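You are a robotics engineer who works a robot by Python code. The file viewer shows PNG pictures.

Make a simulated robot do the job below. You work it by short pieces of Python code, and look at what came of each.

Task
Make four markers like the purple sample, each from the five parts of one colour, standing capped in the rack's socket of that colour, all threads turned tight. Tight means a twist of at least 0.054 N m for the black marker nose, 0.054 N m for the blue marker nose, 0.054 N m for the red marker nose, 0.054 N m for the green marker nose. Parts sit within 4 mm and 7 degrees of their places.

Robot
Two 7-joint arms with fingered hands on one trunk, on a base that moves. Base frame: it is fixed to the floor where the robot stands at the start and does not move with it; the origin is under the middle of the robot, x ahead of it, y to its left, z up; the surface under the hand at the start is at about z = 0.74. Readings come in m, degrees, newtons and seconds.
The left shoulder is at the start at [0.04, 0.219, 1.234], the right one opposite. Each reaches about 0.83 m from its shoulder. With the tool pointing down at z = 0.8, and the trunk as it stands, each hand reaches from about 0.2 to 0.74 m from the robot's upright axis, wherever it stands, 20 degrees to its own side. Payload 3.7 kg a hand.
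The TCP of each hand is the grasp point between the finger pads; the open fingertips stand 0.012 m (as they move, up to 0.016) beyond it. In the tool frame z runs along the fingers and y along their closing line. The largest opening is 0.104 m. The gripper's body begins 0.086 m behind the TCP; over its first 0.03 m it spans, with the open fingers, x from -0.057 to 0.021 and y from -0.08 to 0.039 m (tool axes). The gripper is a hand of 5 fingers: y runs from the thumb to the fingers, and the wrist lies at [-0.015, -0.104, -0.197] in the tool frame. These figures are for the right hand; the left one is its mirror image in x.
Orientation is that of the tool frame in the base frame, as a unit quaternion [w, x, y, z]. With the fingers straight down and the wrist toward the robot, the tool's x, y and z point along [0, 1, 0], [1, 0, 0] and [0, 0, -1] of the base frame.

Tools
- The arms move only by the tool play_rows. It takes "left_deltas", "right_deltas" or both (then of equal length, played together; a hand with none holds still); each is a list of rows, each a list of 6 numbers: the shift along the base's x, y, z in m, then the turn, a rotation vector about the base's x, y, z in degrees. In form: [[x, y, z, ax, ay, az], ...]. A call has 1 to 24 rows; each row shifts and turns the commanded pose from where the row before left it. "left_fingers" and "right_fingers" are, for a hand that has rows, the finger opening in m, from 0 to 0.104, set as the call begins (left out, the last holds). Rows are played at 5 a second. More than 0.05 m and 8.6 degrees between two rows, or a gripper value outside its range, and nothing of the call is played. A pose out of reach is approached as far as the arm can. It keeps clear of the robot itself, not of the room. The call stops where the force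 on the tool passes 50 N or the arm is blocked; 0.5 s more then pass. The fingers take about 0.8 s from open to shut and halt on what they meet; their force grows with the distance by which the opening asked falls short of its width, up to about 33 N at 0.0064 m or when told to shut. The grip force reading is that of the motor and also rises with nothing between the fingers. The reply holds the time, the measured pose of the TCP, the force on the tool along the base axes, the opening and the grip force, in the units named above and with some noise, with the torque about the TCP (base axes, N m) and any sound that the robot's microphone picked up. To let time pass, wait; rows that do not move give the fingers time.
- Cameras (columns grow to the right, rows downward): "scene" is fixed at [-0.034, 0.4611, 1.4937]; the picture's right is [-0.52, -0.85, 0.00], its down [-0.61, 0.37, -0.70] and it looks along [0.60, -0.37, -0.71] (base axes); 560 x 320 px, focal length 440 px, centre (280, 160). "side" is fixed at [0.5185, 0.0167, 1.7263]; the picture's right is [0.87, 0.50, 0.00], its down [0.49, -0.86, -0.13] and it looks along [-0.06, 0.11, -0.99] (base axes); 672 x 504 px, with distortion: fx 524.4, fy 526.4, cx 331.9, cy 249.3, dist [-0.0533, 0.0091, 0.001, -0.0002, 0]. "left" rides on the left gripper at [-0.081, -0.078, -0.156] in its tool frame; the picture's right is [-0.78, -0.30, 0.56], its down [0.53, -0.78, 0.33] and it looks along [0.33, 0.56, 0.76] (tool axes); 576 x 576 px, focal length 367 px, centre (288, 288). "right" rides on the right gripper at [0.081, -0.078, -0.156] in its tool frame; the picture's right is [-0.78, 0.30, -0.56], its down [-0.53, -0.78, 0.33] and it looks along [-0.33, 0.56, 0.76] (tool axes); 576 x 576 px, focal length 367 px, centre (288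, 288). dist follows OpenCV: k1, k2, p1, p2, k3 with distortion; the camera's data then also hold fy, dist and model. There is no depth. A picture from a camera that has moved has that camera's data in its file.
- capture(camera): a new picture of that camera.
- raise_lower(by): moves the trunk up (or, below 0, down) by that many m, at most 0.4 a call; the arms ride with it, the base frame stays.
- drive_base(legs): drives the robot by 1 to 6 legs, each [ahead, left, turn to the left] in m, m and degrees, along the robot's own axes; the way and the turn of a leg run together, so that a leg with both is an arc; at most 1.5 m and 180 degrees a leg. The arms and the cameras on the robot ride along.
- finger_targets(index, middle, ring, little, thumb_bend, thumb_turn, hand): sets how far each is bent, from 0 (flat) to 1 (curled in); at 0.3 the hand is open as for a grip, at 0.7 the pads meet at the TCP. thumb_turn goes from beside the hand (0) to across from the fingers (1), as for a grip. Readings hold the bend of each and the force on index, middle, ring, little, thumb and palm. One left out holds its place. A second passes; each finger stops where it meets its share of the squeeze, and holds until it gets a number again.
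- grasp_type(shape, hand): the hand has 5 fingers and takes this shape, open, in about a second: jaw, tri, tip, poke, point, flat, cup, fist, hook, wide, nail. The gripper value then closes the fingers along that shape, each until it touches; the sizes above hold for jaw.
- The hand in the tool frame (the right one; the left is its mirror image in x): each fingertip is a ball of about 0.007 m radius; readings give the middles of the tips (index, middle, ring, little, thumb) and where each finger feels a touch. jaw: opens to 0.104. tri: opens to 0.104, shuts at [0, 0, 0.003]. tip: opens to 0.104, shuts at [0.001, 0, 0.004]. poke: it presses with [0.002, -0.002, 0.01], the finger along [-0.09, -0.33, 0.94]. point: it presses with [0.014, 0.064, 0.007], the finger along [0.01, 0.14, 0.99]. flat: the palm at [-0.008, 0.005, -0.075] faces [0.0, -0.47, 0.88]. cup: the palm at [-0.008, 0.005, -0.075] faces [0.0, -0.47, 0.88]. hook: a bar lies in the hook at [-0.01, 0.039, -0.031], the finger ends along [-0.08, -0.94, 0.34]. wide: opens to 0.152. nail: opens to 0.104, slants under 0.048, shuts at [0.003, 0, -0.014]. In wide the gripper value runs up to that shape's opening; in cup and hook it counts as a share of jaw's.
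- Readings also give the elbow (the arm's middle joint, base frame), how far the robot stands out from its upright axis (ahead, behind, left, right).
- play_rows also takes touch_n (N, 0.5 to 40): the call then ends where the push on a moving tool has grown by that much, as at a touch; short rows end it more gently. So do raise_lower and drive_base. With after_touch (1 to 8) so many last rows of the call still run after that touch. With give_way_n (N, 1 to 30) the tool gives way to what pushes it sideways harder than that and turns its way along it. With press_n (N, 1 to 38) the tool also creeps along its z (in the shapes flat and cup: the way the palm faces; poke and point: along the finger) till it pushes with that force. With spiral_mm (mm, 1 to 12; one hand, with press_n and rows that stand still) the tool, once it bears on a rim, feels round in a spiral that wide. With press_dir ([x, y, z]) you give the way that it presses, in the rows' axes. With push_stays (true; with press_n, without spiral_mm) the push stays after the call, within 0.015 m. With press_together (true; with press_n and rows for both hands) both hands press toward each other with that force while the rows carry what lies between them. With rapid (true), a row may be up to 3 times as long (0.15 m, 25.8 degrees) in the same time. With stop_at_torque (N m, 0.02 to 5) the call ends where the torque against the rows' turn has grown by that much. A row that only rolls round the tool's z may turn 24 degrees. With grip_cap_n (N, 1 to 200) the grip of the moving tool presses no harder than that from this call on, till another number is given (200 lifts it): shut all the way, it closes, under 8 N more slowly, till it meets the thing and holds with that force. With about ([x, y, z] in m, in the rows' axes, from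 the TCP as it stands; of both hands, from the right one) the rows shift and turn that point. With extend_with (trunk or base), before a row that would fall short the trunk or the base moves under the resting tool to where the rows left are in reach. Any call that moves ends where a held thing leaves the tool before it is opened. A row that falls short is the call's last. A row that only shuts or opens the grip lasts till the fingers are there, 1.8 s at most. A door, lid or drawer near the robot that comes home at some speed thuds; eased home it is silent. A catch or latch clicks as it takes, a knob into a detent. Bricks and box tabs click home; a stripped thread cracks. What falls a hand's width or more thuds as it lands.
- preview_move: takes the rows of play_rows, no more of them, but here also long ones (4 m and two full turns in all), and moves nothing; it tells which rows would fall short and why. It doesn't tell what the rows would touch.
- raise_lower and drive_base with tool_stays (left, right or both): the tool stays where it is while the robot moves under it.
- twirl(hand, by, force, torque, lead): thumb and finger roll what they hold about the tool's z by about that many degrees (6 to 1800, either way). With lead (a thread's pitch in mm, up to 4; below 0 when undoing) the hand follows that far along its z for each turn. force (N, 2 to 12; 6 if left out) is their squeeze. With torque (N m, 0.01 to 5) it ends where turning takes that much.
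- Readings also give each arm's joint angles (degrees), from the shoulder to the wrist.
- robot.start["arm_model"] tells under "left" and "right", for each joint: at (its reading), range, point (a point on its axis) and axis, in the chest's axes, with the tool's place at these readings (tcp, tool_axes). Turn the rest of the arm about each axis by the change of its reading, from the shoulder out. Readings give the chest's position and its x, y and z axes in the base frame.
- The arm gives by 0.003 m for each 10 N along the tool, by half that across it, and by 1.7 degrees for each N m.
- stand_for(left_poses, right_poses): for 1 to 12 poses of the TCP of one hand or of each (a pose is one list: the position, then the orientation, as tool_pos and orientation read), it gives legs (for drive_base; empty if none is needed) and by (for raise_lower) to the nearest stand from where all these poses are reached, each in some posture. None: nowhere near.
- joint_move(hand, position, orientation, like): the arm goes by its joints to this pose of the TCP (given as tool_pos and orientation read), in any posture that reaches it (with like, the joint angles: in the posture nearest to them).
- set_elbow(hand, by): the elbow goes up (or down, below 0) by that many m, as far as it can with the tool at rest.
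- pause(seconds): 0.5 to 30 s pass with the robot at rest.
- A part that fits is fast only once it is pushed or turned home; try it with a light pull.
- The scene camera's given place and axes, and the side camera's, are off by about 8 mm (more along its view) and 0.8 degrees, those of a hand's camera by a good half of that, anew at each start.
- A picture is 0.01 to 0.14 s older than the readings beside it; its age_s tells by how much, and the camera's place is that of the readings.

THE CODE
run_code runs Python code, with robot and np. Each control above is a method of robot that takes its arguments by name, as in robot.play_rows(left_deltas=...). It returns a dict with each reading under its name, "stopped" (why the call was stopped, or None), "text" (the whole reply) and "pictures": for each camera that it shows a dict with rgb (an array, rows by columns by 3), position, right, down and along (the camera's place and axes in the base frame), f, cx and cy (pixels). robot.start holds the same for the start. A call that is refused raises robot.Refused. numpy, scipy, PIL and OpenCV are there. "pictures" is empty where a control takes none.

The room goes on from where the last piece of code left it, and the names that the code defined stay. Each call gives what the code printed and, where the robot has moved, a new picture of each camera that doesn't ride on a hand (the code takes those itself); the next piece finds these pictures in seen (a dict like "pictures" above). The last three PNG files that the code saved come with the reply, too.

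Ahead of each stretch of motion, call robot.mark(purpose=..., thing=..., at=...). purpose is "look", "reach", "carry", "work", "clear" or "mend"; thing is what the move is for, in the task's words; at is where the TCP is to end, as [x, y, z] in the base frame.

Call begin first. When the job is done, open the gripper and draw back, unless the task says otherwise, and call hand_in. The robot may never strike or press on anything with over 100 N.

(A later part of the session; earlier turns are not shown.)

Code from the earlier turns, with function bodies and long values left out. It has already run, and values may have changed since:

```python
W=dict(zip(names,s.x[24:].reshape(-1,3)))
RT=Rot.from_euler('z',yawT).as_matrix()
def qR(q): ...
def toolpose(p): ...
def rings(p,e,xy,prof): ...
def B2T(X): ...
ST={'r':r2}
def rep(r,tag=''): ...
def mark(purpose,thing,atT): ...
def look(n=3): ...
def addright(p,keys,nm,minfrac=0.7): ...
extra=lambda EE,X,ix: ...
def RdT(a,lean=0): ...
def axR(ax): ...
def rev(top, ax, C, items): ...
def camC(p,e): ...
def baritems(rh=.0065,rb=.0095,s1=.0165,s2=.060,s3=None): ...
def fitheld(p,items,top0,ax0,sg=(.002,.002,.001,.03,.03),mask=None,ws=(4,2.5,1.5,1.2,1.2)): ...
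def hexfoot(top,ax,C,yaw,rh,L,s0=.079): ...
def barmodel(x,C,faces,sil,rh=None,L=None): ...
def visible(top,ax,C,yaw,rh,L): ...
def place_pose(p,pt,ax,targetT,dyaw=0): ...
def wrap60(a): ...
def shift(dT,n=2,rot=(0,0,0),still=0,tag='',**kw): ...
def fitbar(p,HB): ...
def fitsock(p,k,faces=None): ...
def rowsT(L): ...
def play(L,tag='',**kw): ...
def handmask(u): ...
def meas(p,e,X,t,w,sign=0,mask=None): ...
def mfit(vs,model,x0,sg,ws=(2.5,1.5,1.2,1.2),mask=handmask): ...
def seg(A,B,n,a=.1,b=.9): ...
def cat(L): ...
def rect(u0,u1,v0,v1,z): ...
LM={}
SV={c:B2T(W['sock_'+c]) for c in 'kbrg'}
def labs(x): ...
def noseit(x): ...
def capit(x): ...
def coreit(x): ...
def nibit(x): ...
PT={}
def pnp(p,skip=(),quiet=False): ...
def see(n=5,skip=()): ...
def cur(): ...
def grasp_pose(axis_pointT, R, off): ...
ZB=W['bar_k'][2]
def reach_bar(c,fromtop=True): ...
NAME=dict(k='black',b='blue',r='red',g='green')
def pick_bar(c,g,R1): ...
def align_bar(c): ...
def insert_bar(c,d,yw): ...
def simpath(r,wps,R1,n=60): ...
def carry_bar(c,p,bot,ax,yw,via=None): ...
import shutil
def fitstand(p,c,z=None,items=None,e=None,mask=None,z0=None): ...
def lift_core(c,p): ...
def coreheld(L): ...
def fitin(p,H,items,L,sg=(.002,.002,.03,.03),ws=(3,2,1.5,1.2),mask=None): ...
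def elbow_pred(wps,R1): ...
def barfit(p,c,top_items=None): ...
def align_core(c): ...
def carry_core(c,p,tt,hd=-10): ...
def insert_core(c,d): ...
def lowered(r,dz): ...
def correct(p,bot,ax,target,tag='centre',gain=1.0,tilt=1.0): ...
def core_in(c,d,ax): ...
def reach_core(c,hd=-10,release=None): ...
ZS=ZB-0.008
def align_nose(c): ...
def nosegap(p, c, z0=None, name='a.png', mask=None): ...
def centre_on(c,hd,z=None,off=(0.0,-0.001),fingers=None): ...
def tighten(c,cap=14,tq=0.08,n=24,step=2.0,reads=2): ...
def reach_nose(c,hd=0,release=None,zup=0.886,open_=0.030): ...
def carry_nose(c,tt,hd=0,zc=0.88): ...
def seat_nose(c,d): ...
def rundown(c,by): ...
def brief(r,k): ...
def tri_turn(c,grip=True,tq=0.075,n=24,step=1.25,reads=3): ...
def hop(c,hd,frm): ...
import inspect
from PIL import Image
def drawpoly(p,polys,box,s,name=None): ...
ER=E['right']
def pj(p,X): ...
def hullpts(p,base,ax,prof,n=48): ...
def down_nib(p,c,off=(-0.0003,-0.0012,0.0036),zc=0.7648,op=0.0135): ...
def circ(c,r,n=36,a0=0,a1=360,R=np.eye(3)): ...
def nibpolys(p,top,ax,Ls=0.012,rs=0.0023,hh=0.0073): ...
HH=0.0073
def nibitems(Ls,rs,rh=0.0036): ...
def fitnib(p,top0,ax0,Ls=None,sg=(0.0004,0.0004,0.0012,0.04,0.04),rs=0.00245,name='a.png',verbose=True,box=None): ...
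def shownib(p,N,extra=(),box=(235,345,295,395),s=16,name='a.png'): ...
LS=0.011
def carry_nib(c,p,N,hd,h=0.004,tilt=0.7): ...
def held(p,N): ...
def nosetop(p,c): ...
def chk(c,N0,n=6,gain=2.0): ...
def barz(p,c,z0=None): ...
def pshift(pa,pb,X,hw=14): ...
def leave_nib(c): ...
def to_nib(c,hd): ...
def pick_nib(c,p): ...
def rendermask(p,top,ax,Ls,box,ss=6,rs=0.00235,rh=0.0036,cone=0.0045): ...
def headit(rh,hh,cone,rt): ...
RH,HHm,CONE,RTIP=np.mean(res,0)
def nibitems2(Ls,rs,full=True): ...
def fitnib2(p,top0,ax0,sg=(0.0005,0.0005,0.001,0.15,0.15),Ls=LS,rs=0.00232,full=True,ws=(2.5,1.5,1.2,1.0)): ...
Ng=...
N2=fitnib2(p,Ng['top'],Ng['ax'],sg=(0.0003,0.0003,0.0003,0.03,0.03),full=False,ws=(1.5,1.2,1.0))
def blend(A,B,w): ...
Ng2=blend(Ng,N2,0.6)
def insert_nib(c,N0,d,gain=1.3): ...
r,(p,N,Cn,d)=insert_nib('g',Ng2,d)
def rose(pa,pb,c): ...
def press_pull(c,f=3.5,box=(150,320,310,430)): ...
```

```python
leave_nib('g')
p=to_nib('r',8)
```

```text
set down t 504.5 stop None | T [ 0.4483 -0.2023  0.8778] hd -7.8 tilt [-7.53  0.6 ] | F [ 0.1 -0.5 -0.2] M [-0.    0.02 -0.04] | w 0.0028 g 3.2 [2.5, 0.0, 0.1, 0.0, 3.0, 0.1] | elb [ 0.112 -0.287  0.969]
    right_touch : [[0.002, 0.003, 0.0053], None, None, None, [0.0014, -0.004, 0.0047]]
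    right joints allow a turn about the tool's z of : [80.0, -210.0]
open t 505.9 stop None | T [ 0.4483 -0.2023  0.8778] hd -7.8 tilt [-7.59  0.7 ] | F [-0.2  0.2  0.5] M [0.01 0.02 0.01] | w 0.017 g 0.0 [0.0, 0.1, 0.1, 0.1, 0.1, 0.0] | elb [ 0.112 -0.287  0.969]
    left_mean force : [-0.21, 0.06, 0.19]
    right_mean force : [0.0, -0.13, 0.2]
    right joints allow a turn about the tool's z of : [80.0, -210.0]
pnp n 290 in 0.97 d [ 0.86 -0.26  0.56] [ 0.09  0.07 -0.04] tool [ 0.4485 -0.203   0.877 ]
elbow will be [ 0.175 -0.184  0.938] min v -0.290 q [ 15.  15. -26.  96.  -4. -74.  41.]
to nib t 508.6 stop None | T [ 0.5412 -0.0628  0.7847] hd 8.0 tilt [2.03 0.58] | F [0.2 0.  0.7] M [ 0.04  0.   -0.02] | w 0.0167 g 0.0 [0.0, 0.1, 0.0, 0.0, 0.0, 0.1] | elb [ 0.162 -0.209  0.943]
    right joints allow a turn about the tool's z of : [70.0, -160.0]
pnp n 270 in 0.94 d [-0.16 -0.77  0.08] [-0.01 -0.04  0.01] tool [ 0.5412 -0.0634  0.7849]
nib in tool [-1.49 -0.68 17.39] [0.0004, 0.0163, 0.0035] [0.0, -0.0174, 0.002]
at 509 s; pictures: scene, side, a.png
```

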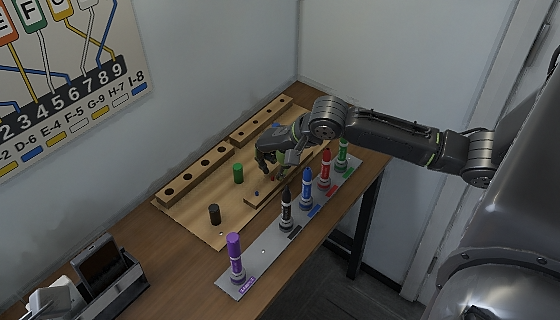

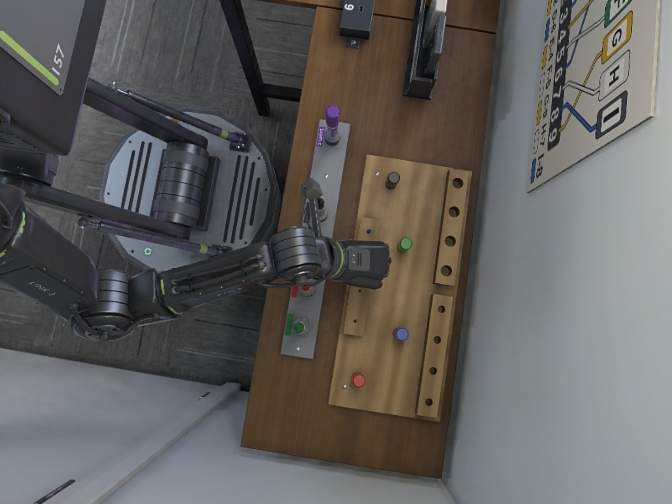

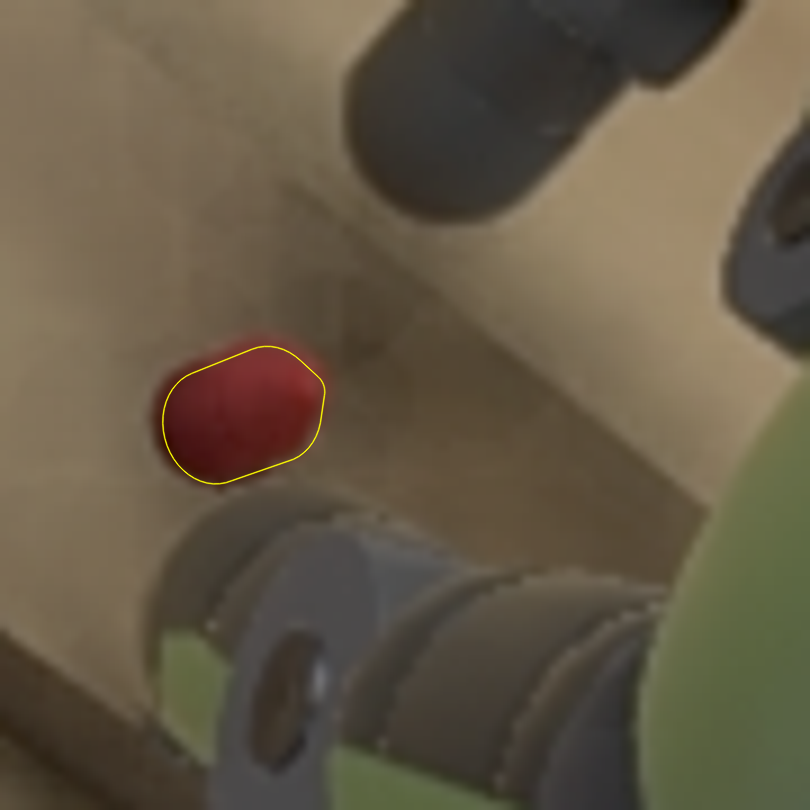

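```python
def pick_nib(c,p):
    P,R=toolpose(p); nb=PT['nib_'+c].copy(); nb[2]=0.7675
    d=RT.T@(nb-R@np.array([0.0003,-0.0014,0.0055])-P); print('shift',np.round(d*1000,2)); z1=d[2]+0.004
    rows=[[d[0],d[1],z1*0.5,0,0,0],[0,0,z1*0.5,0,0,0]]+[[0,0,-0.0015,0,0,0]]*6
    r=play(rows,'down',right_fingers=0.0135,touch_n=2.5); assert r['stopped']
    assert B2T(np.array(r['right_tool_pos']))[2]<0.7757
    q=see(4,skip=('nib_'+c,)); P,R=toolpose(q); e=R.T@(nb-P); print('nib in tool',(e*1e3).round(2))
    fx=RT.T@R@np.array([e[0]-0.0003,0,0]) if abs(e[0]-0.0003)>0.0006 else np.zeros(3)
    r=play([[fx[0],fx[1],0,0,0,0],[0]*6],'pinch',right_fingers=0.0,grip_cap_n=5,press_n=1.5,press_dir=[0,0,-1]); print(r['right_fingertips'][0],r['right_fingertips'][4])
    f=r['right_fingertips']; assert 0.0155<f[0][1]-f[4][1]<0.020
    del LM['nib_'+c]
    mark('carry',NAME[c]+' marker nib',[SV[c][0],SV[c][1],0.878])
    r=play([[0,0,0.004,0,0,0],[0,0,0.008,0,0,0],[0,0,0.008,0,0,0],[0,0,0.010,0,0,0]],'lift'); print(r['right_fingertips'][0],r['right_fingertips'][4])
    p=see(8); tc=[t_ for t_ in r['right_touch'] if t_]; mid=np.mean(tc,0); print('mid',mid)
    top0=np.array([mid[0],(r['right_fingertips'][0][1]+r['right_fingertips'][4][1])/2-0.0004,mid[2]+0.0016]); best=None
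    for by in (-0.004,-0.002,0,0.002):
        b0=top0+[0,by+0.0013,0.018]; N=fitnib2(p,top0,(top0-b0)/np.linalg.norm(top0-b0),full=False)
        if best is None or N['inf']['frac']>best['inf']['frac']: best=N
    shownib(p,best,box=(240,345,290,390),s=20); return p,best
pr,Nr=pick_nib('r',p)
```

```text
shift [  1.43  -1.56 -11.85]
down t 510.5 stop stopped in row 7 (right hand): the force on the tool changed by as much as was asked; the commanded pose now lies on the row's line, as far along as the tool got | T [ 0.5432 -0.0647  0.7746] hd 8.0 tilt [2.03 0.58] | F [-0.4 -0.7  0.2] M [-0.   -0.03  0.02] | w 0.0147 g 0.0 [0.0, 0.1, 0.0, 0.0, 0.0, 0.1] | elb [ 0.164 -0.21   0.941]
    right joints allow a turn about the tool's z of : [70.0, -140.0]
    stopped in row 7 (right hand) : the force on the tool changed by as much as was asked; the commanded pose now lies on the row's line, as far along as the tool got
pnp n 269 in 0.96 d [-0.87  0.71  0.71] [0.04 0.02 0.01] tool [ 0.5431 -0.065   0.7732]
nib in tool [ 0.35 -1.87  5.59]
pinch t 512.2 stop None | T [ 0.543  -0.0646  0.775 ] hd 8.0 tilt [2.19 0.56] | F [-0.5 -1.   2.4] M [ 0.01 -0.01  0.02] | w 0.0002 g 4.9 [5.8, 0.0, 0.0, 0.0, 6.2, 0.0] | elb [ 0.164 -0.21   0.941]
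    left_mean force : [-0.01, 0.14, -0.16]
    right_mean force : [-0.81, -0.59, 2.74]
    right_touch : [[0.0012, 0.0038, 0.0056], None, None, None, [0.0002, -0.0035, 0.0056]]
    right joints allow a turn about the tool's z of : [70.0, -140.0]
[0.0007, 0.0086, 0.0051] [0.0, -0.0087, 0.0033]
lift t 513.4 stop None | T [ 0.5436 -0.0656  0.8027] hd 8.0 tilt [2.03 0.58] | F [ 0.5 -0.5 -0.2] M [-0.02  0.02 -0.01] | w 0.0002 g 5.2 [5.0, 0.0, 0.0, 0.0, 4.9, 0.1] | elb [ 0.168 -0.213  0.944]
    right_touch : [[0.0007, 0.0034, 0.0051], None, None, None, [-0.0005, -0.0029, 0.0051]]
    right joints allow a turn about the tool's z of : [70.0, -180.0]
[0.0007, 0.0086, 0.0051] [0.0, -0.0087, 0.0033]
pnp n 283 in 0.99 d [-1.13 -0.46 -0.31] [ 0.01 -0.06  0.08] tool [ 0.5427 -0.0649  0.8024]
mid [0.0001 0.0003 0.0051]
nib top [ 0.77 -0.45  7.92] tilt [8.81 3.39] bot tool [ 0.03 -4.11 25.83] botT [ 0.5397 -0.0652  0.7764] fit 1.0 0.09
nib top [ 0.38 -0.43 10.26] tilt [-2.83  8.91] bot tool [-2.62 -0.65 28.31] botT [ 0.5436 -0.0674  0.7741] fit 0.65 0.11
nib top [ 0.07 -0.06  5.89] tilt [-4.27  2.47] bot tool [-0.95  0.44 24.16] botT [ 0.5443 -0.0656  0.7783] fit 0.44 0.17
nib top [-0.46 -0.45  4.74] tilt [-12.89   0.61] bot tool [-1.27  2.87 22.71] botT [ 0.5467 -0.0656  0.7798] fit 0.59 0.24
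at 513 s; pictures: scene, side, a.png
```

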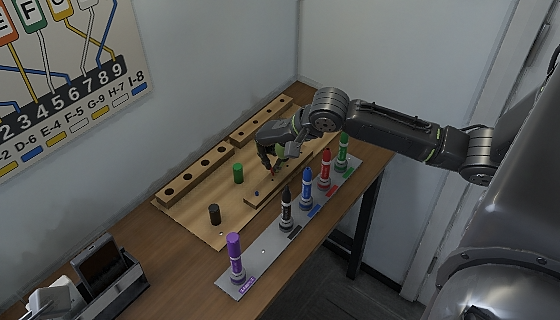

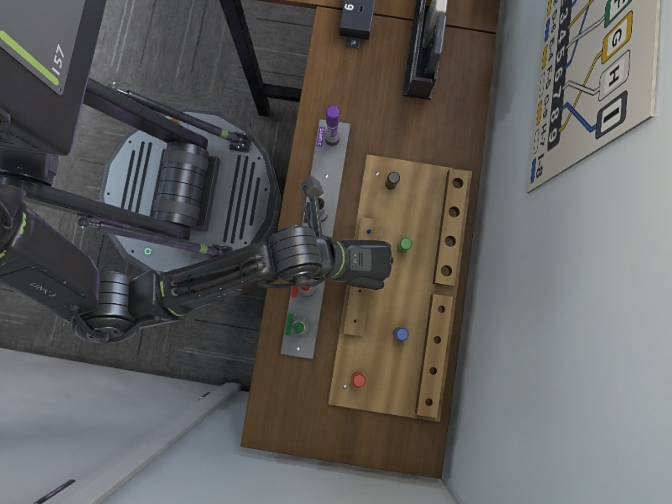

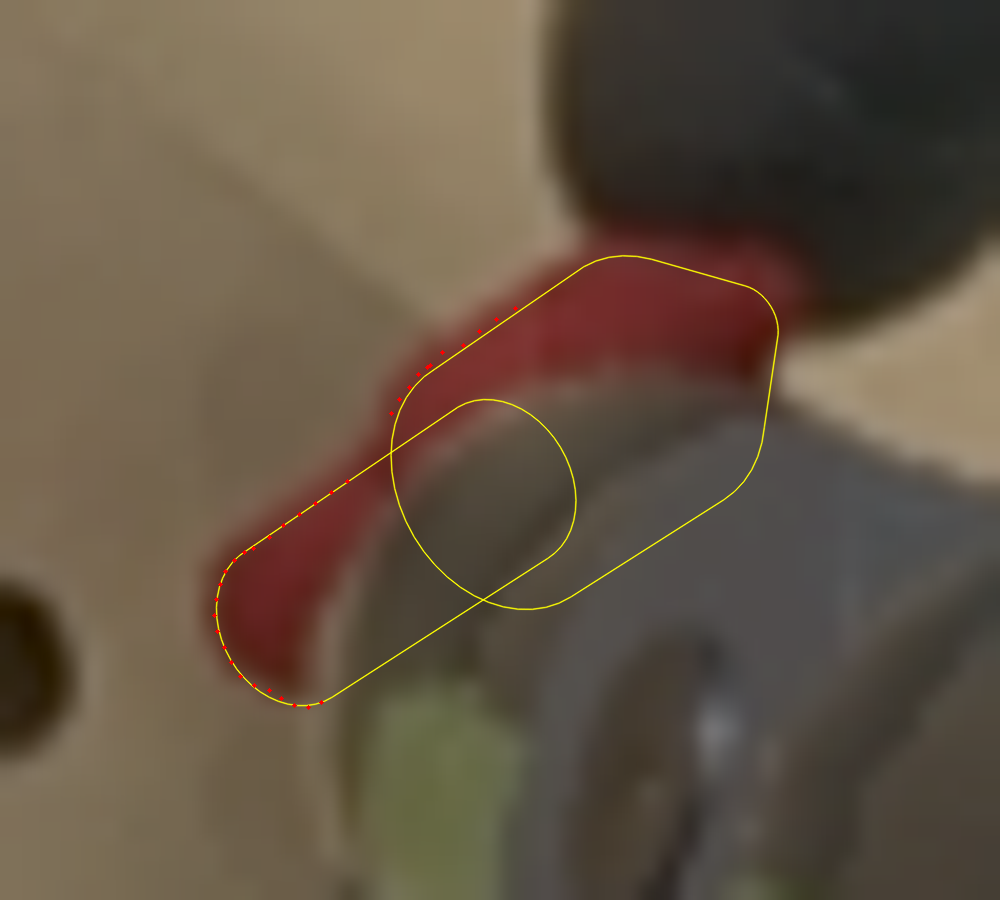

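```python
def nibitems2(Ls,rs,full=True):
    it=[('s',RH,0.003,RH,HH,(-1,),6),('c',RH,HH,-90,-50,5),('s',rs,HH+0.0045,rs,HH+Ls-0.0005,(-1,),7),('c',rs,HH+Ls,-90,65,16)]
    if full: it+=[('s',RTIP,-CONE+0.0003,RH,0,(-1,),6),('c',RTIP,-CONE,160,240,5)]
    return it
def nibpolys(p,top,ax,Ls=0.012,rs=0.0023,hh=0.0073):
    return [hullpts(p,top,ax,[(RH,0),(RH,-hh),(RTIP,CONE)])-0.5,hullpts(p,top,ax,[(rs,-hh),(rs,-hh-Ls)])-0.5]
print(RH,CONE,RTIP)
for Ls in (0.010,0.011,0.012):
    for full in (False,True):
        N=fitnib2(pr,np.array([0.0003,-0.0002,0.0072]),Nr['ax'],Ls=Ls,full=full,ws=(2,1.5,1.2,1.0))
Nr=fitnib2(pr,np.array([0.0003,-0.0002,0.0072]),Nr['ax'],full=True,ws=(2,1.5,1.2,1.0))
Nr['inf']['pts']=Nr['inf']['pts']-0.5
shownib(pr,Nr,box=(240,345,290,390),s=20)
```

```text
0.0036407375594392573 0.00515365306938936 0.0010720238618010186
nib top [ 0.59 -0.18  7.9 ] tilt [12.38  1.55] bot tool [ 0.59 -4.62 24.62] botT [ 0.5391 -0.0648  0.7776] fit 1.0 0.1
nib top [ 0.59 -0.15  8.01] tilt [12.38  1.67] bot tool [ 0.55 -4.61 24.72] botT [ 0.5391 -0.0648  0.7775] fit 1.0 0.12
nib top [ 0.59 -0.26  8.23] tilt [9.03 3.21] bot tool [-0.09 -3.98 26.13] botT [ 0.5399 -0.0653  0.7761] fit 1.0 0.08
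nib top [ 0.62 -0.13  7.83] tilt [10.15  2.81] bot tool [ 0.12 -4.19 25.67] botT [ 0.5396 -0.0652  0.7766] fit 1.0 0.12
nib top [ 0.58 -0.29  8.65] tilt [6.25 4.8 ] bot tool [-0.79 -3.37 27.65] botT [ 0.5406 -0.0659  0.7746] fit 1.0 0.08
nib top [ 0.62 -0.09  7.72] tilt [8.27 3.74] bot tool [-0.31 -3.79 26.63] botT [ 0.5401 -0.0655  0.7756] fit 1.0 0.16
nib top [ 0.62 -0.13  7.83] tilt [10.15  2.81] bot tool [ 0.12 -4.19 25.67] botT [ 0.5396 -0.0652  0.7766] fit 1.0 0.12
at 513 s; pictures: a.png
```

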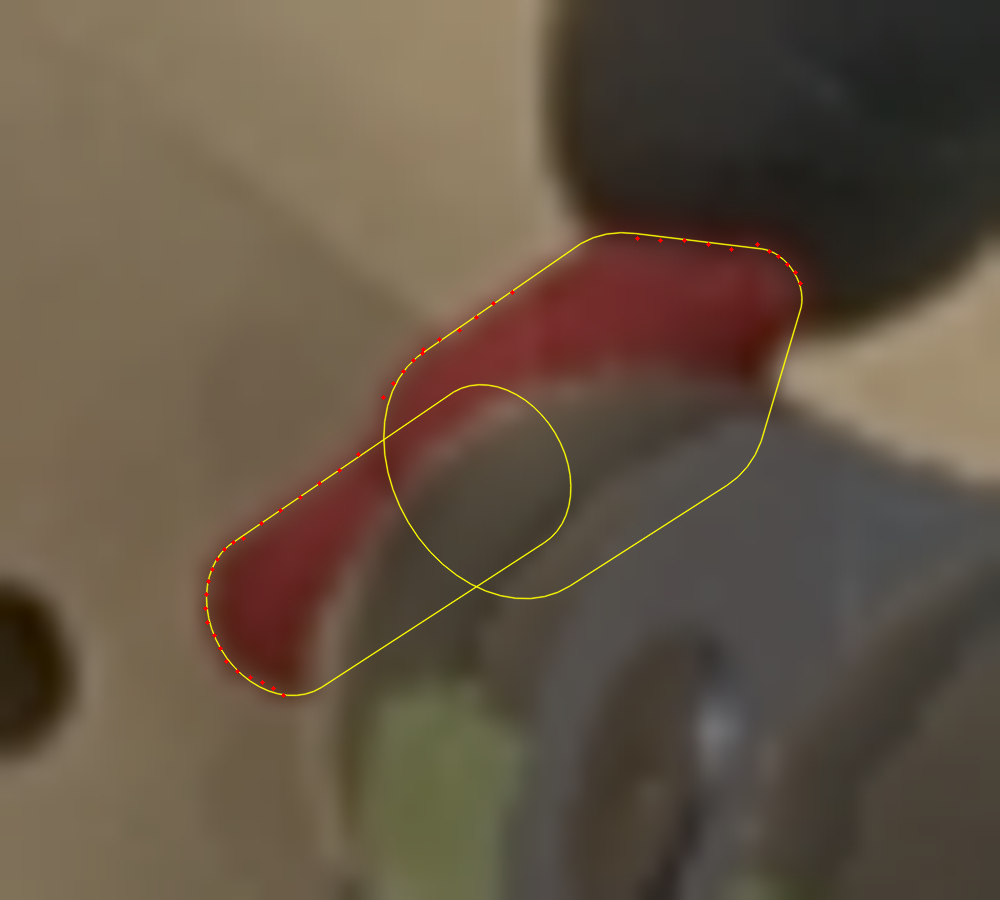

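```python
LS=0.010
Nr=fitnib2(pr,np.array([0.0003,-0.0002,0.0072]),Nr['ax'],Ls=LS,full=True,ws=(2,1.5,1.2,1.0))
r=carry_nib('r',pr,Nr,0,h=0.005,tilt=0.85)
print(r['right_fingertips'][0],r['right_fingertips'][4],r['right_joint angles'])
def chk(c,N0,n=6,gain=1.3):
    p=see(n); N=held(p,N0); Cn=nosetop(p,c); d=B2T(N['bot'])-B2T(Cn); print('shank end - bore mm',(d*1e3).round(2),'tilt',np.degrees(B2T(N['axw'])[:2]).round(2))
    q=dict(p); q['rgb']=p['rgb']*gain; box=(232,345,292,405)
    Image.fromarray(np.hstack([drawpoly(q,nibpolys(p,N['topw'],N['axw'],LS,0.00235)+[pj(p,circ(Cn,0.00315)[0])-0.5,pj(p,circ(Cn,0.00465)[0])-0.5],box,10),drawpoly(q,[],box,10)])).save('a.png')
    return p,N,Cn,d
p,N,Cn,d=chk('r',Nr)
N2=fitnib2(p,Nr['top'],Nr['ax'],sg=(0.0003,0.0003,0.0003,0.03,0.03),Ls=LS,full=True,ws=(1.5,1.2,1.0)); N2['inf']['pts']=N2['inf']['pts']-0.5; shownib(p,N2,box=(235,345,290,395),s=18,name='b.png')
```

```text
nib top [ 0.59 -0.15  8.  ] tilt [12.35  1.7 ] bot tool [ 0.54 -4.59 24.72] botT [ 0.5391 -0.0648  0.7775] fit 1.0 0.12
elbow will be [ 0.067 -0.217  0.933] min v -0.220 q [ -6.  21. -11. 133.  -8. -83.  41.]
carry t 515.7 stop None | T [ 0.446  -0.1295  0.8921] hd 0.2 tilt [12.79  0.09] | F [0.  0.1 0.8] M [0.02 0.   0.02] | w 0.0002 g 5.1 [4.7, 0.0, 0.1, 0.0, 4.9, 0.0] | elb [ 0.053 -0.271  0.957]
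    right_touch : [[0.0015, 0.0035, 0.0059], None, None, None, [0.0005, -0.0034, 0.0057]]
    right joints allow a turn about the tool's z of : [80.0, -280.0]
aim [ 0.4454 -0.1308  0.8928]
[0.0021, 0.007, 0.0045] [-0.0002, -0.0099, 0.0047] [-9.7, 31.0, -7.2, 133.1, 8.8, -69.5, 27.9]
pnp n 346 in 0.97 d [ 0.15  0.05 -0.24] [ 0.07 -0.    0.02] tool [ 0.4454 -0.1307  0.8943]
r gap mm 0.23 top off [0.2092 0.1336] 0.8
shank end - bore mm [-0.31 -0.02  6.52] tilt [1.88 0.13]
nib top [ 0.86 -0.4   8.31] tilt [ 0.98 -0.7 ] bot tool [ 1.06 -4.58 25.1 ] botT [ 0.4465 -0.1296  0.8689] fit 0.96 0.24
at 516 s; pictures: scene, side, a.png, b.png
```

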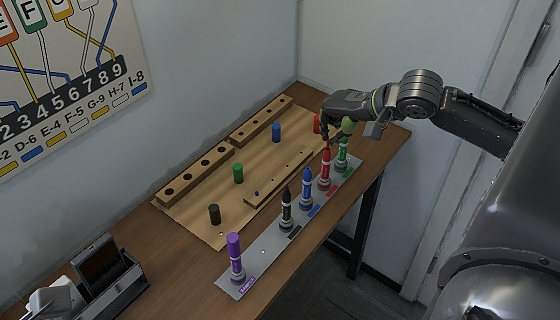

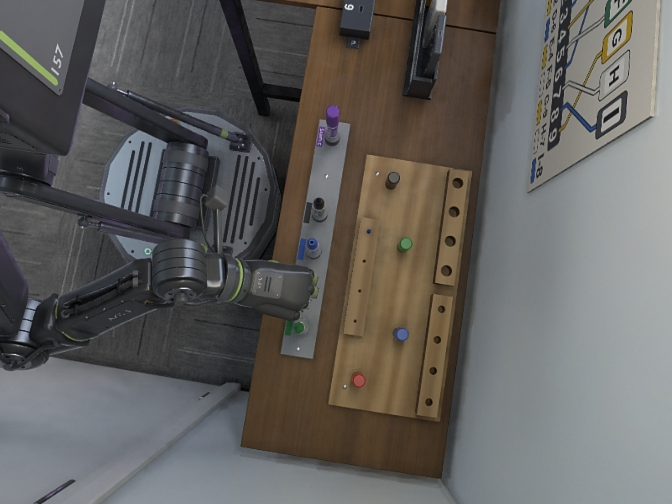

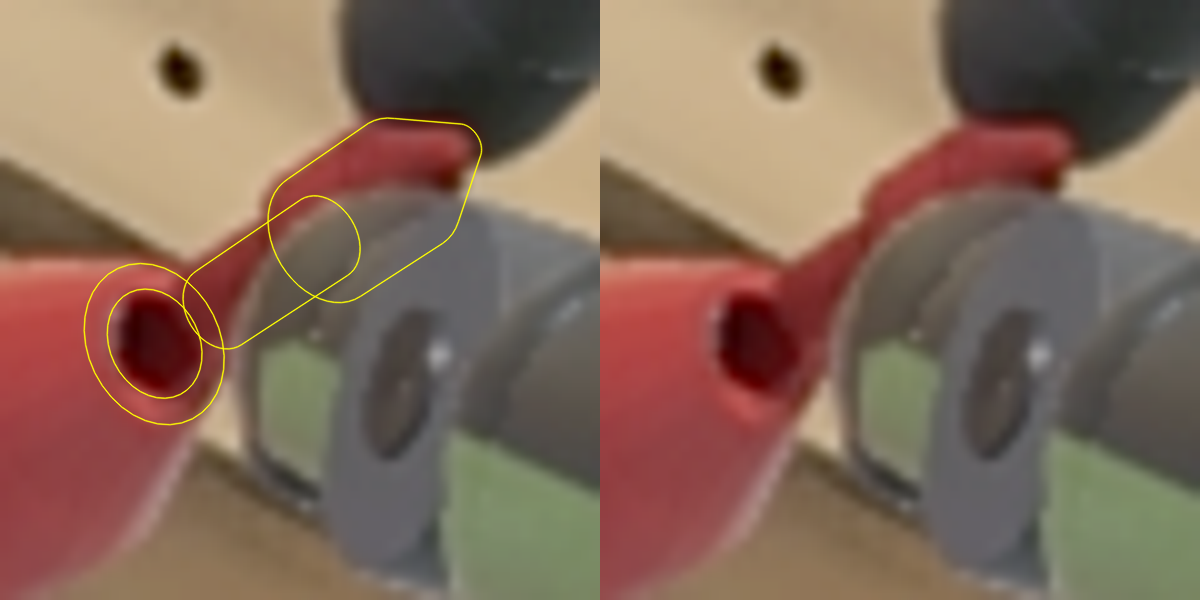

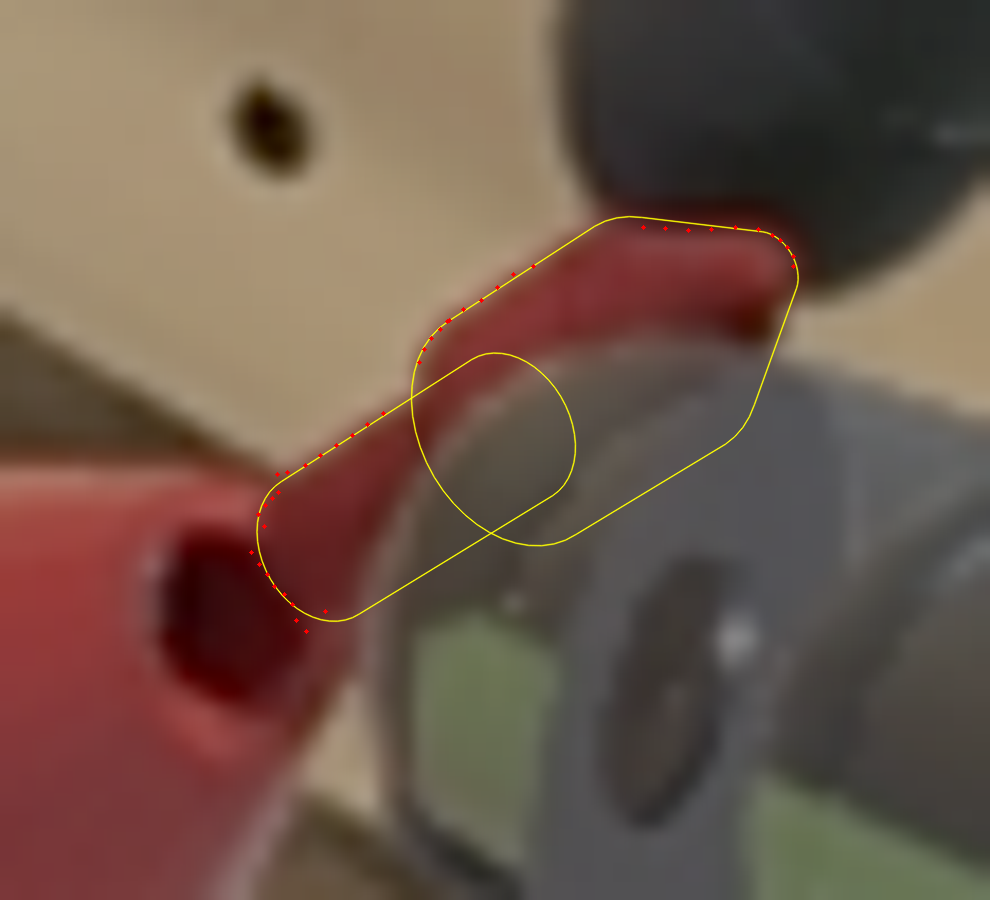

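```python
Nr2=blend(Nr,N2,0.75); N=held(p,Nr2); d=B2T(N['bot'])-B2T(Cn); print(d*1e3)
mark('work','red marker nib',[0.4455,-0.131,0.877])
r=play([[-d[0],-d[1],-0.002,0,0,0],[0,0,0.002+0.002-d[2],0,0,0]],'centre')
p,N,Cn,d=chk('r',Nr2); shutil.copy('a.png','b.png')
if np.hypot(*d[:2])<0.0007:
    r,(p,N,Cn,d)=insert_nib('r',Nr2,d)
```

```text
[-0.2367  0.3729  6.25  ]
centre t 516.6 stop None | T [ 0.4459 -0.1295  0.8897] hd 0.2 tilt [12.79  0.09] | F [-0.3 -0.5  0.2] M [-0.01 -0.04  0.  ] | w 0.0002 g 5.0 [4.7, 0.1, 0.1, 0.0, 5.0, 0.1] | elb [ 0.052 -0.267  0.957]
    right_touch : [[0.001, 0.0033, 0.0063], None, None, None, [0.0012, -0.0031, 0.0064]]
    right joints allow a turn about the tool's z of : [70.0, -280.0]
pnp n 343 in 0.99 d [1.11 0.32 0.82] [-0.02 -0.03 -0.01] tool [ 0.4461 -0.1314  0.8896]
r gap mm 0.46 top off [0.5688 0.1442] 0.82
shank end - bore mm [ 0.01 -0.35  1.46] tilt [ 1.25 -0.48]
insert t 519.2 stop stopped in row 10 (right hand): the force on the tool changed by as much as was asked; the commanded pose now lies on the row's line, as far along as the tool got | T [ 0.4456 -0.1302  0.8765] hd 0.2 tilt [12.79  0.09] | F [-0.3 -0.1  0.5] M [-0.01  0.05  0.04] | w 0.0004 g 5.4 [5.3, 0.0, 0.1, 0.0, 5.2, 0.0] | elb [ 0.05  -0.268  0.959]
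    right_touch : [[0.002, 0.0034, 0.0062], None, None, None, [0.001, -0.0032, 0.0052]]
    right joints allow a turn about the tool's z of : [70.0, -280.0]
    heard : snap
    stopped in row 10 (right hand) : the force on the tool changed by as much as was asked; the commanded pose now lies on the row's line, as far along as the tool got
sunk 0.0132000000000001
[0.0021, 0.007, 0.0045] [0.0008, -0.0093, 0.002]
pnp n 343 in 0.99 d [ 0.34 -0.42  0.64] [ 0.01 -0.02  0.1 ] tool [ 0.4459 -0.131   0.8784]
r gap mm 0.19 top off [0.513  0.4543] 0.77
shank end - bore mm [-0.14 -0.31 -9.7 ] tilt [ 1.25 -0.47]
at 519 s; pictures: scene, side, b.png, a.png
```

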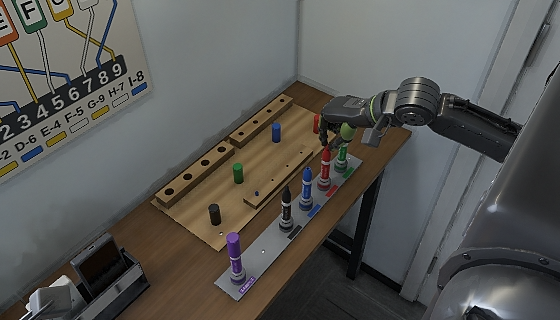

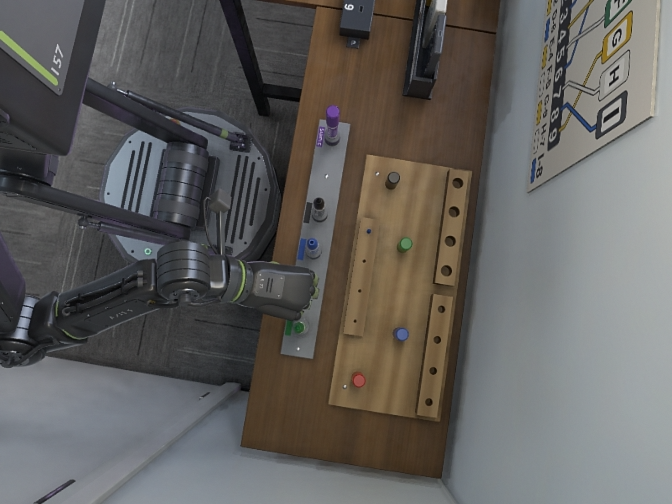

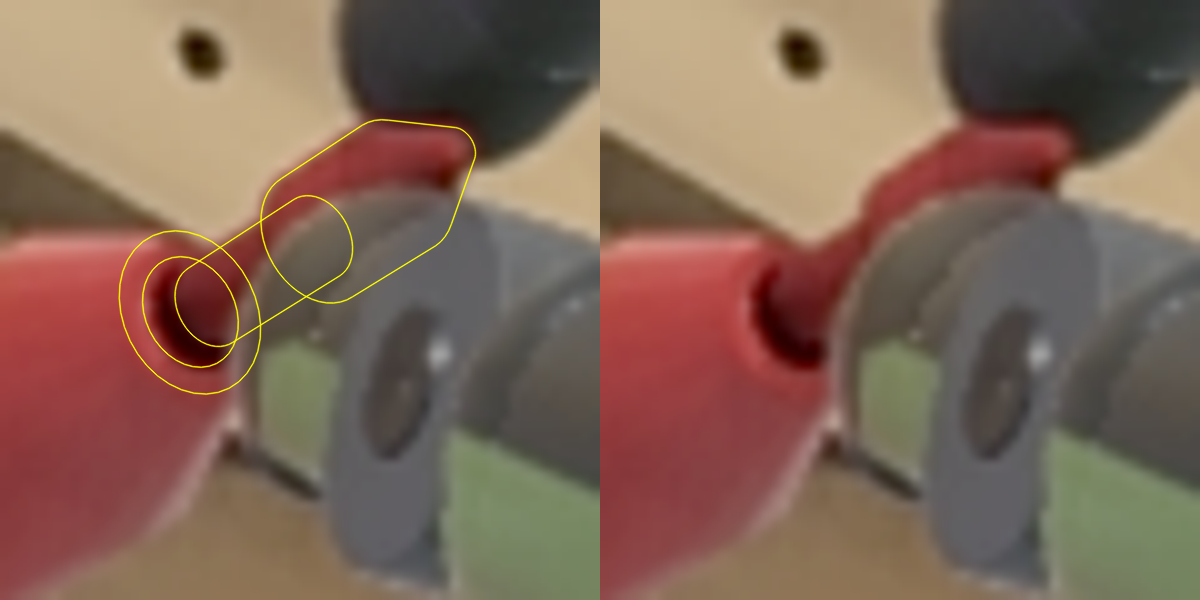

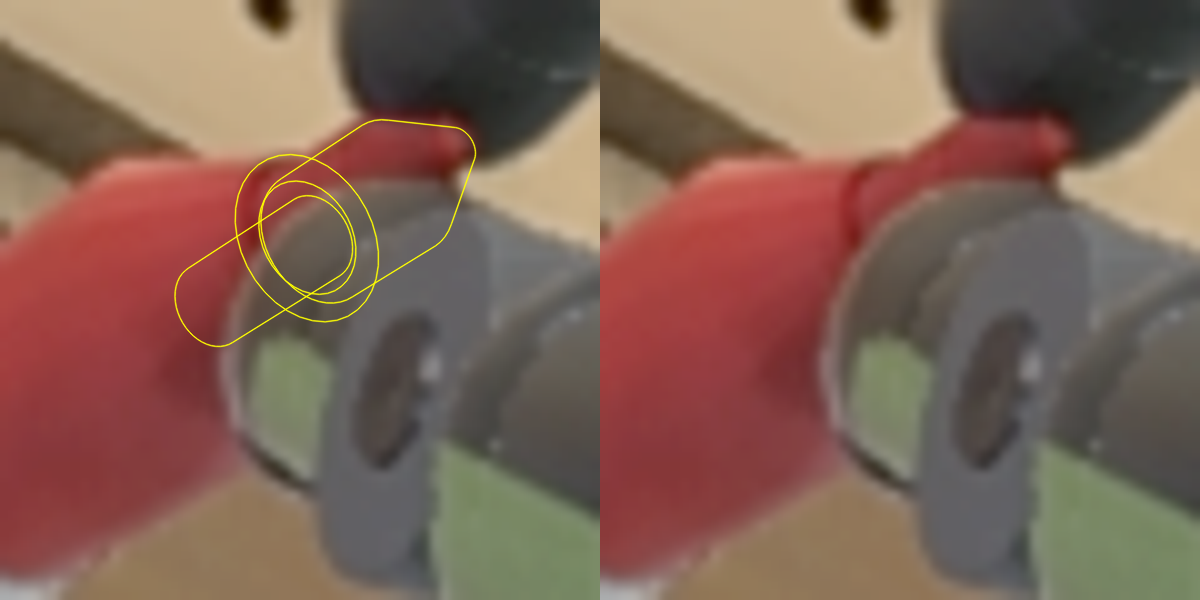

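```python
press_pull('r',3.0,box=(130,330,310,470))
```

```text
press t 520.0 stop None | T [ 0.4459 -0.1306  0.876 ] hd 0.2 tilt [12.94  0.06] | F [ 0.6 -0.4  2.5] M [-0.02 -0.02 -0.05] | w 0.0004 g 4.8 [6.3, 0.1, 0.0, 0.1, 5.7, 0.1] | elb [ 0.047 -0.266  0.96 ]
    left_mean force : [-0.11, 0.38, 0.02]
    right_mean force : [0.0, -0.1, 1.52]
    right_touch : [[0.0016, 0.0036, 0.0061], None, None, None, [0.0008, -0.0032, 0.0052]]
    right joints allow a turn about the tool's z of : [70.0, -280.0]
pnp n 342 in 0.99 d [ 1.53  0.47 -1.09] [-0.05 -0.02 -0.04] tool [ 0.4462 -0.1313  0.8779]
pull t 520.7 stop None | T [ 0.4468 -0.1325  0.8804] hd 0.2 tilt [12.7   0.03] | F [-0.1  0.8 -0.2] M [-0.01 -0.02  0.  ] | w 0.0004 g 5.2 [4.8, 0.0, 0.0, 0.0, 4.7, 0.0] | elb [ 0.047 -0.269  0.957]
    right_touch : [[0.0021, 0.0036, 0.0064], None, None, None, [0.002, -0.0028, 0.006]]
    right joints allow a turn about the tool's z of : [70.0, -280.0]
pnp n 340 in 0.99 d [-0.21  1.21 -0.12] [ 0.   -0.03 -0.06] tool [ 0.4459 -0.132   0.8809]
marker rose mm [2.33 2.22] hand rose mm 3.03 hand side [-0.27 -0.66]
at 521 s; pictures: scene, side, a.png
```

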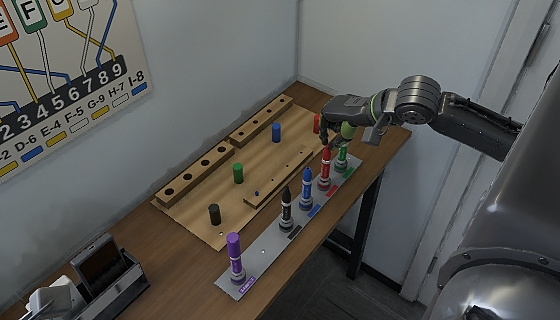

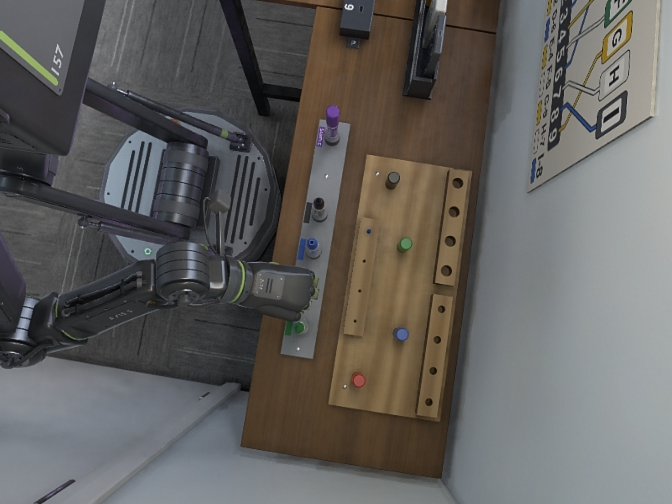

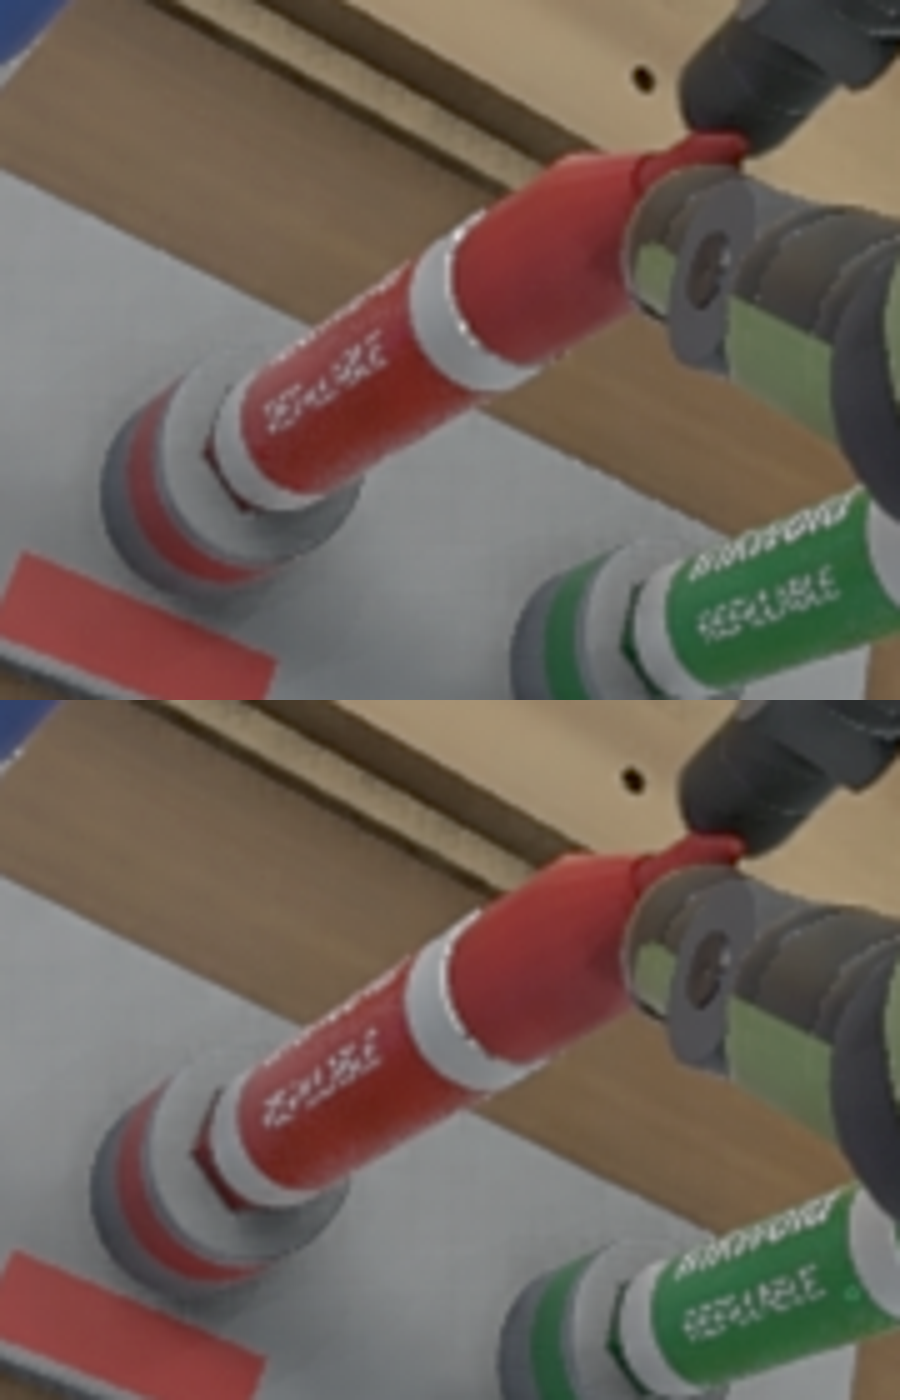

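```python
leave_nib('r')
p=to_nib('b',16)
```

```text
set down t 521.5 stop None | T [ 0.4456 -0.1313  0.8784] hd 0.2 tilt [12.79  0.09] | F [-0.1 -0.3 -0.4] M [0.01 0.02 0.01] | w 0.0004 g 5.4 [4.7, 0.0, 0.0, 0.1, 4.7, 0.1] | elb [ 0.049 -0.267  0.958]
    right_touch : [[0.0017, 0.0045, 0.0055], None, None, None, [0.0007, -0.0026, 0.0061]]
    right joints allow a turn about the tool's z of : [70.0, -280.0]
open t 522.8 stop None | T [ 0.4456 -0.1314  0.8784] hd 0.2 tilt [12.79  0.09] | F [0.9 0.4 1. ] M [ 0.05 -0.03  0.02] | w 0.0165 g 0.0 [0.1, 0.1, 0.1, 0.0, 0.1, 0.0] | elb [ 0.049 -0.267  0.958]
    left_mean force : [-0.03, 0.11, 0.2]
    right_mean force : [-0.05, 0.08, -0.09]
    right joints allow a turn about the tool's z of : [70.0, -280.0]
pnp n 342 in 0.99 d [ 0.6  -0.5   0.86] [ 0.03 -0.01  0.03] tool [ 0.4457 -0.1319  0.8788]
elbow will be [ 0.178 -0.149  0.933] min v -0.269 q [ 15.   9. -27.  94.  -5. -72.  34.]
to nib t 525.4 stop None | T [ 0.5438 -0.0079  0.7858] hd 16.2 tilt [1.97 0.56] | F [-0.4 -0.   1.1] M [-0.01 -0.02  0.04] | w 0.0165 g 0.0 [0.1, 0.0, 0.0, 0.0, 0.0, 0.1] | elb [ 0.182 -0.188  0.943]
    right joints allow a turn about the tool's z of : [60.0, -130.0]
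pnp n 153 in 1.00 d [-0.77  0.06 -0.23] [ 0.06 -0.1   0.08] tool [ 0.5429 -0.0082  0.7853]
nib in tool [-1.11 -2.65 17.75] [0.0003, 0.0162, 0.0041] [-0.0001, -0.0173, 0.003]
at 525 s; pictures: scene, side, a.png
```

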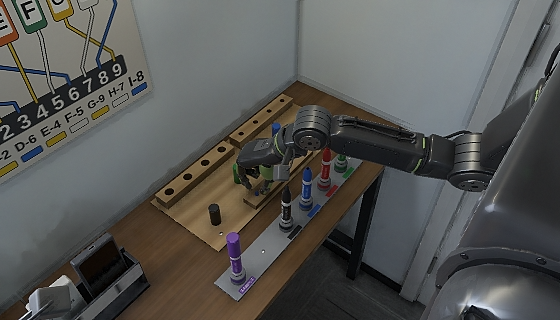

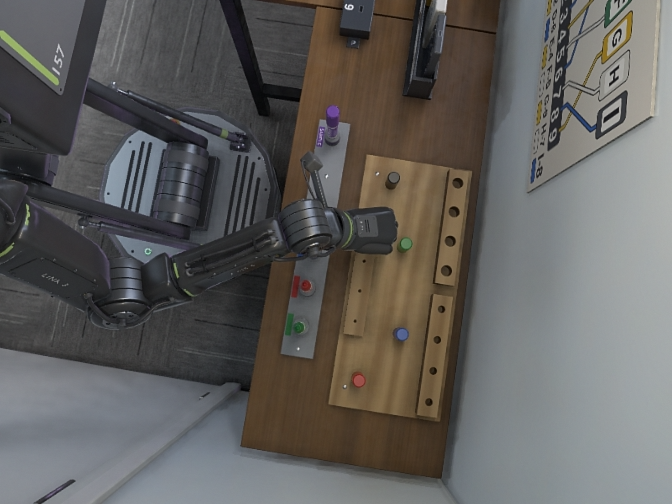

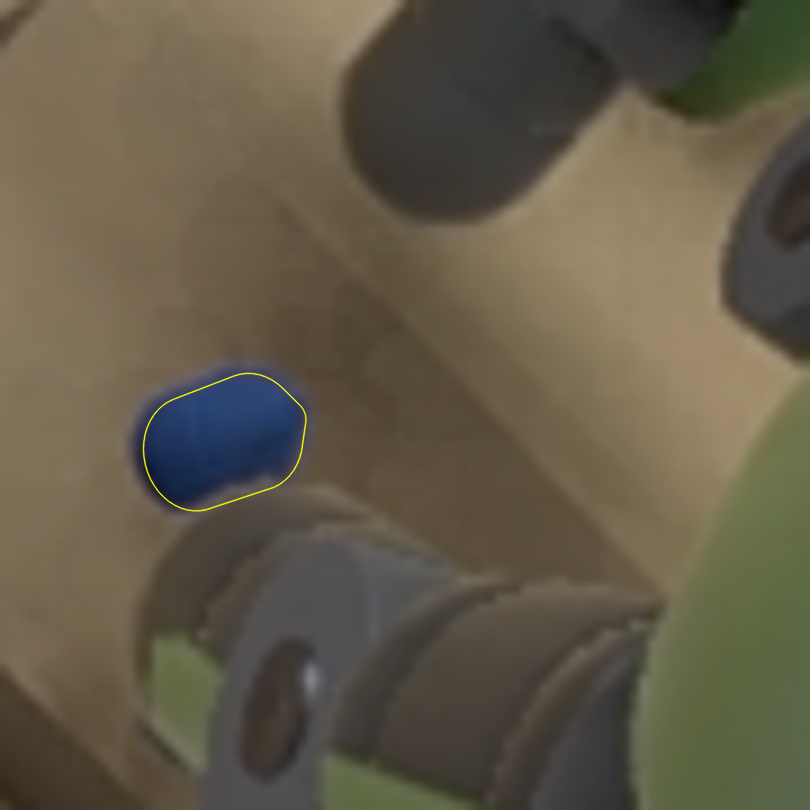

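```python
_pick=inspect.getsource(pick_nib).replace("for by in (-0.004,-0.002,0,0.002):","for by in (-0.006,-0.004,-0.002,0,0.002):").replace("full=False)","Ls=LS,full=False)").replace("shownib(p,best,","best['inf']['pts']=best['inf']['pts']-0.5; shownib(p,best,")
exec(_pick)
pbl,Nb=pick_nib('b',p)
```

```text
shift [ -0.35  -1.57 -12.29]
down t 527.2 stop stopped in row 6 (right hand): the force on the tool changed by as much as was asked; the commanded pose now lies on the row's line, as far along as the tool got | T [ 0.5435 -0.01    0.7742] hd 16.1 tilt [2.04 0.32] | F [ 0.1 -0.3  0.2] M [-0.    0.05  0.  ] | w 0.0151 g 0.1 [0.1, 0.1, 0.1, 0.0, 0.4, 0.1] | elb [ 0.181 -0.191  0.942]
    right_touch : [None, None, None, None, [0.0045, -0.0179, 0.0119]]
    right joints allow a turn about the tool's z of : [60.0, -130.0]
    stopped in row 6 (right hand) : the force on the tool changed by as much as was asked; the commanded pose now lies on the row's line, as far along as the tool got
pnp n 152 in 1.00 d [-1.43 -0.58 -0.91] [ 0.14 -0.15  0.06] tool [ 0.5425 -0.0096  0.773 ]
nib in tool [ 0.13 -1.45  5.47]
pinch t 528.7 stop None | T [ 0.5433 -0.0096  0.7733] hd 16.2 tilt [2.13 0.56] | F [0.5 0.9 1.4] M [-0.01  0.06 -0.01] | w 0.0015 g 5.0 [5.2, 0.0, 0.0, 0.0, 4.9, 0.0] | elb [ 0.181 -0.191  0.942]
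    left_mean force : [-0.37, 0.14, 0.28]
    right_mean force : [0.14, 0.08, 1.0]
    right_touch : [[0.0013, 0.0038, 0.0055], None, None, None, [-0.0004, -0.0043, 0.005]]
    right joints allow a turn about the tool's z of : [60.0, -130.0]
[0.0005, 0.008, 0.0046] [0.0004, -0.0094, 0.0032]
lift t 530.0 stop None | T [ 0.5427 -0.0107  0.8014] hd 16.2 tilt [2.13 0.56] | F [-0.  -0.1 -0.5] M [ 0.    0.01 -0.01] | w 0.0033 g 4.8 [4.3, 0.0, 0.0, 0.1, 4.4, 0.0] | elb [ 0.184 -0.192  0.947]
    right_touch : [[0.0011, 0.002, 0.0055], None, None, None, [0.0007, -0.0039, 0.0054]]
    right joints allow a turn about the tool's z of : [60.0, -150.0]
[0.0005, 0.008, 0.0046] [0.0003, -0.0088, 0.002]
pnp n 162 in 1.00 d [-0.9  -0.2  -0.78] [ 0.05 -0.06  0.11] tool [ 0.5421 -0.0109  0.8025]
mid [ 0.0009 -0.0009  0.0054]
nib top [ 0.36 -1.09  7.  ] tilt [9.88 1.91] bot tool [ 0.64 -4.81 23.89] botT [ 0.5383 -0.0114  0.7784] fit 1.0 0.11
nib top [ 0.37 -1.1   6.98] tilt [9.83 1.94] bot tool [ 0.65 -4.8  23.88] botT [ 0.5383 -0.0114  0.7784] fit 1.0 0.11
nib top [ 0.32 -1.03  6.86] tilt [10.46  1.65] bot tool [ 0.73 -4.88 23.72] botT [ 0.5381 -0.0113  0.7786] fit 1.0 0.12
nib top [ 0.03 -1.03  6.84] tilt [-4.66  3.86] bot tool [-1.47 -0.69 24.07] botT [ 0.5428 -0.0123  0.7784] fit 0.53 0.25
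nib top [ 1.16 -0.54  7.02] tilt [ -4.54 -10.67] bot tool [ 3.9   0.99 24.03] botT [ 0.5429 -0.0067  0.7785] fit 0.26 0.15
at 530 s; pictures: scene, side, a.png
```

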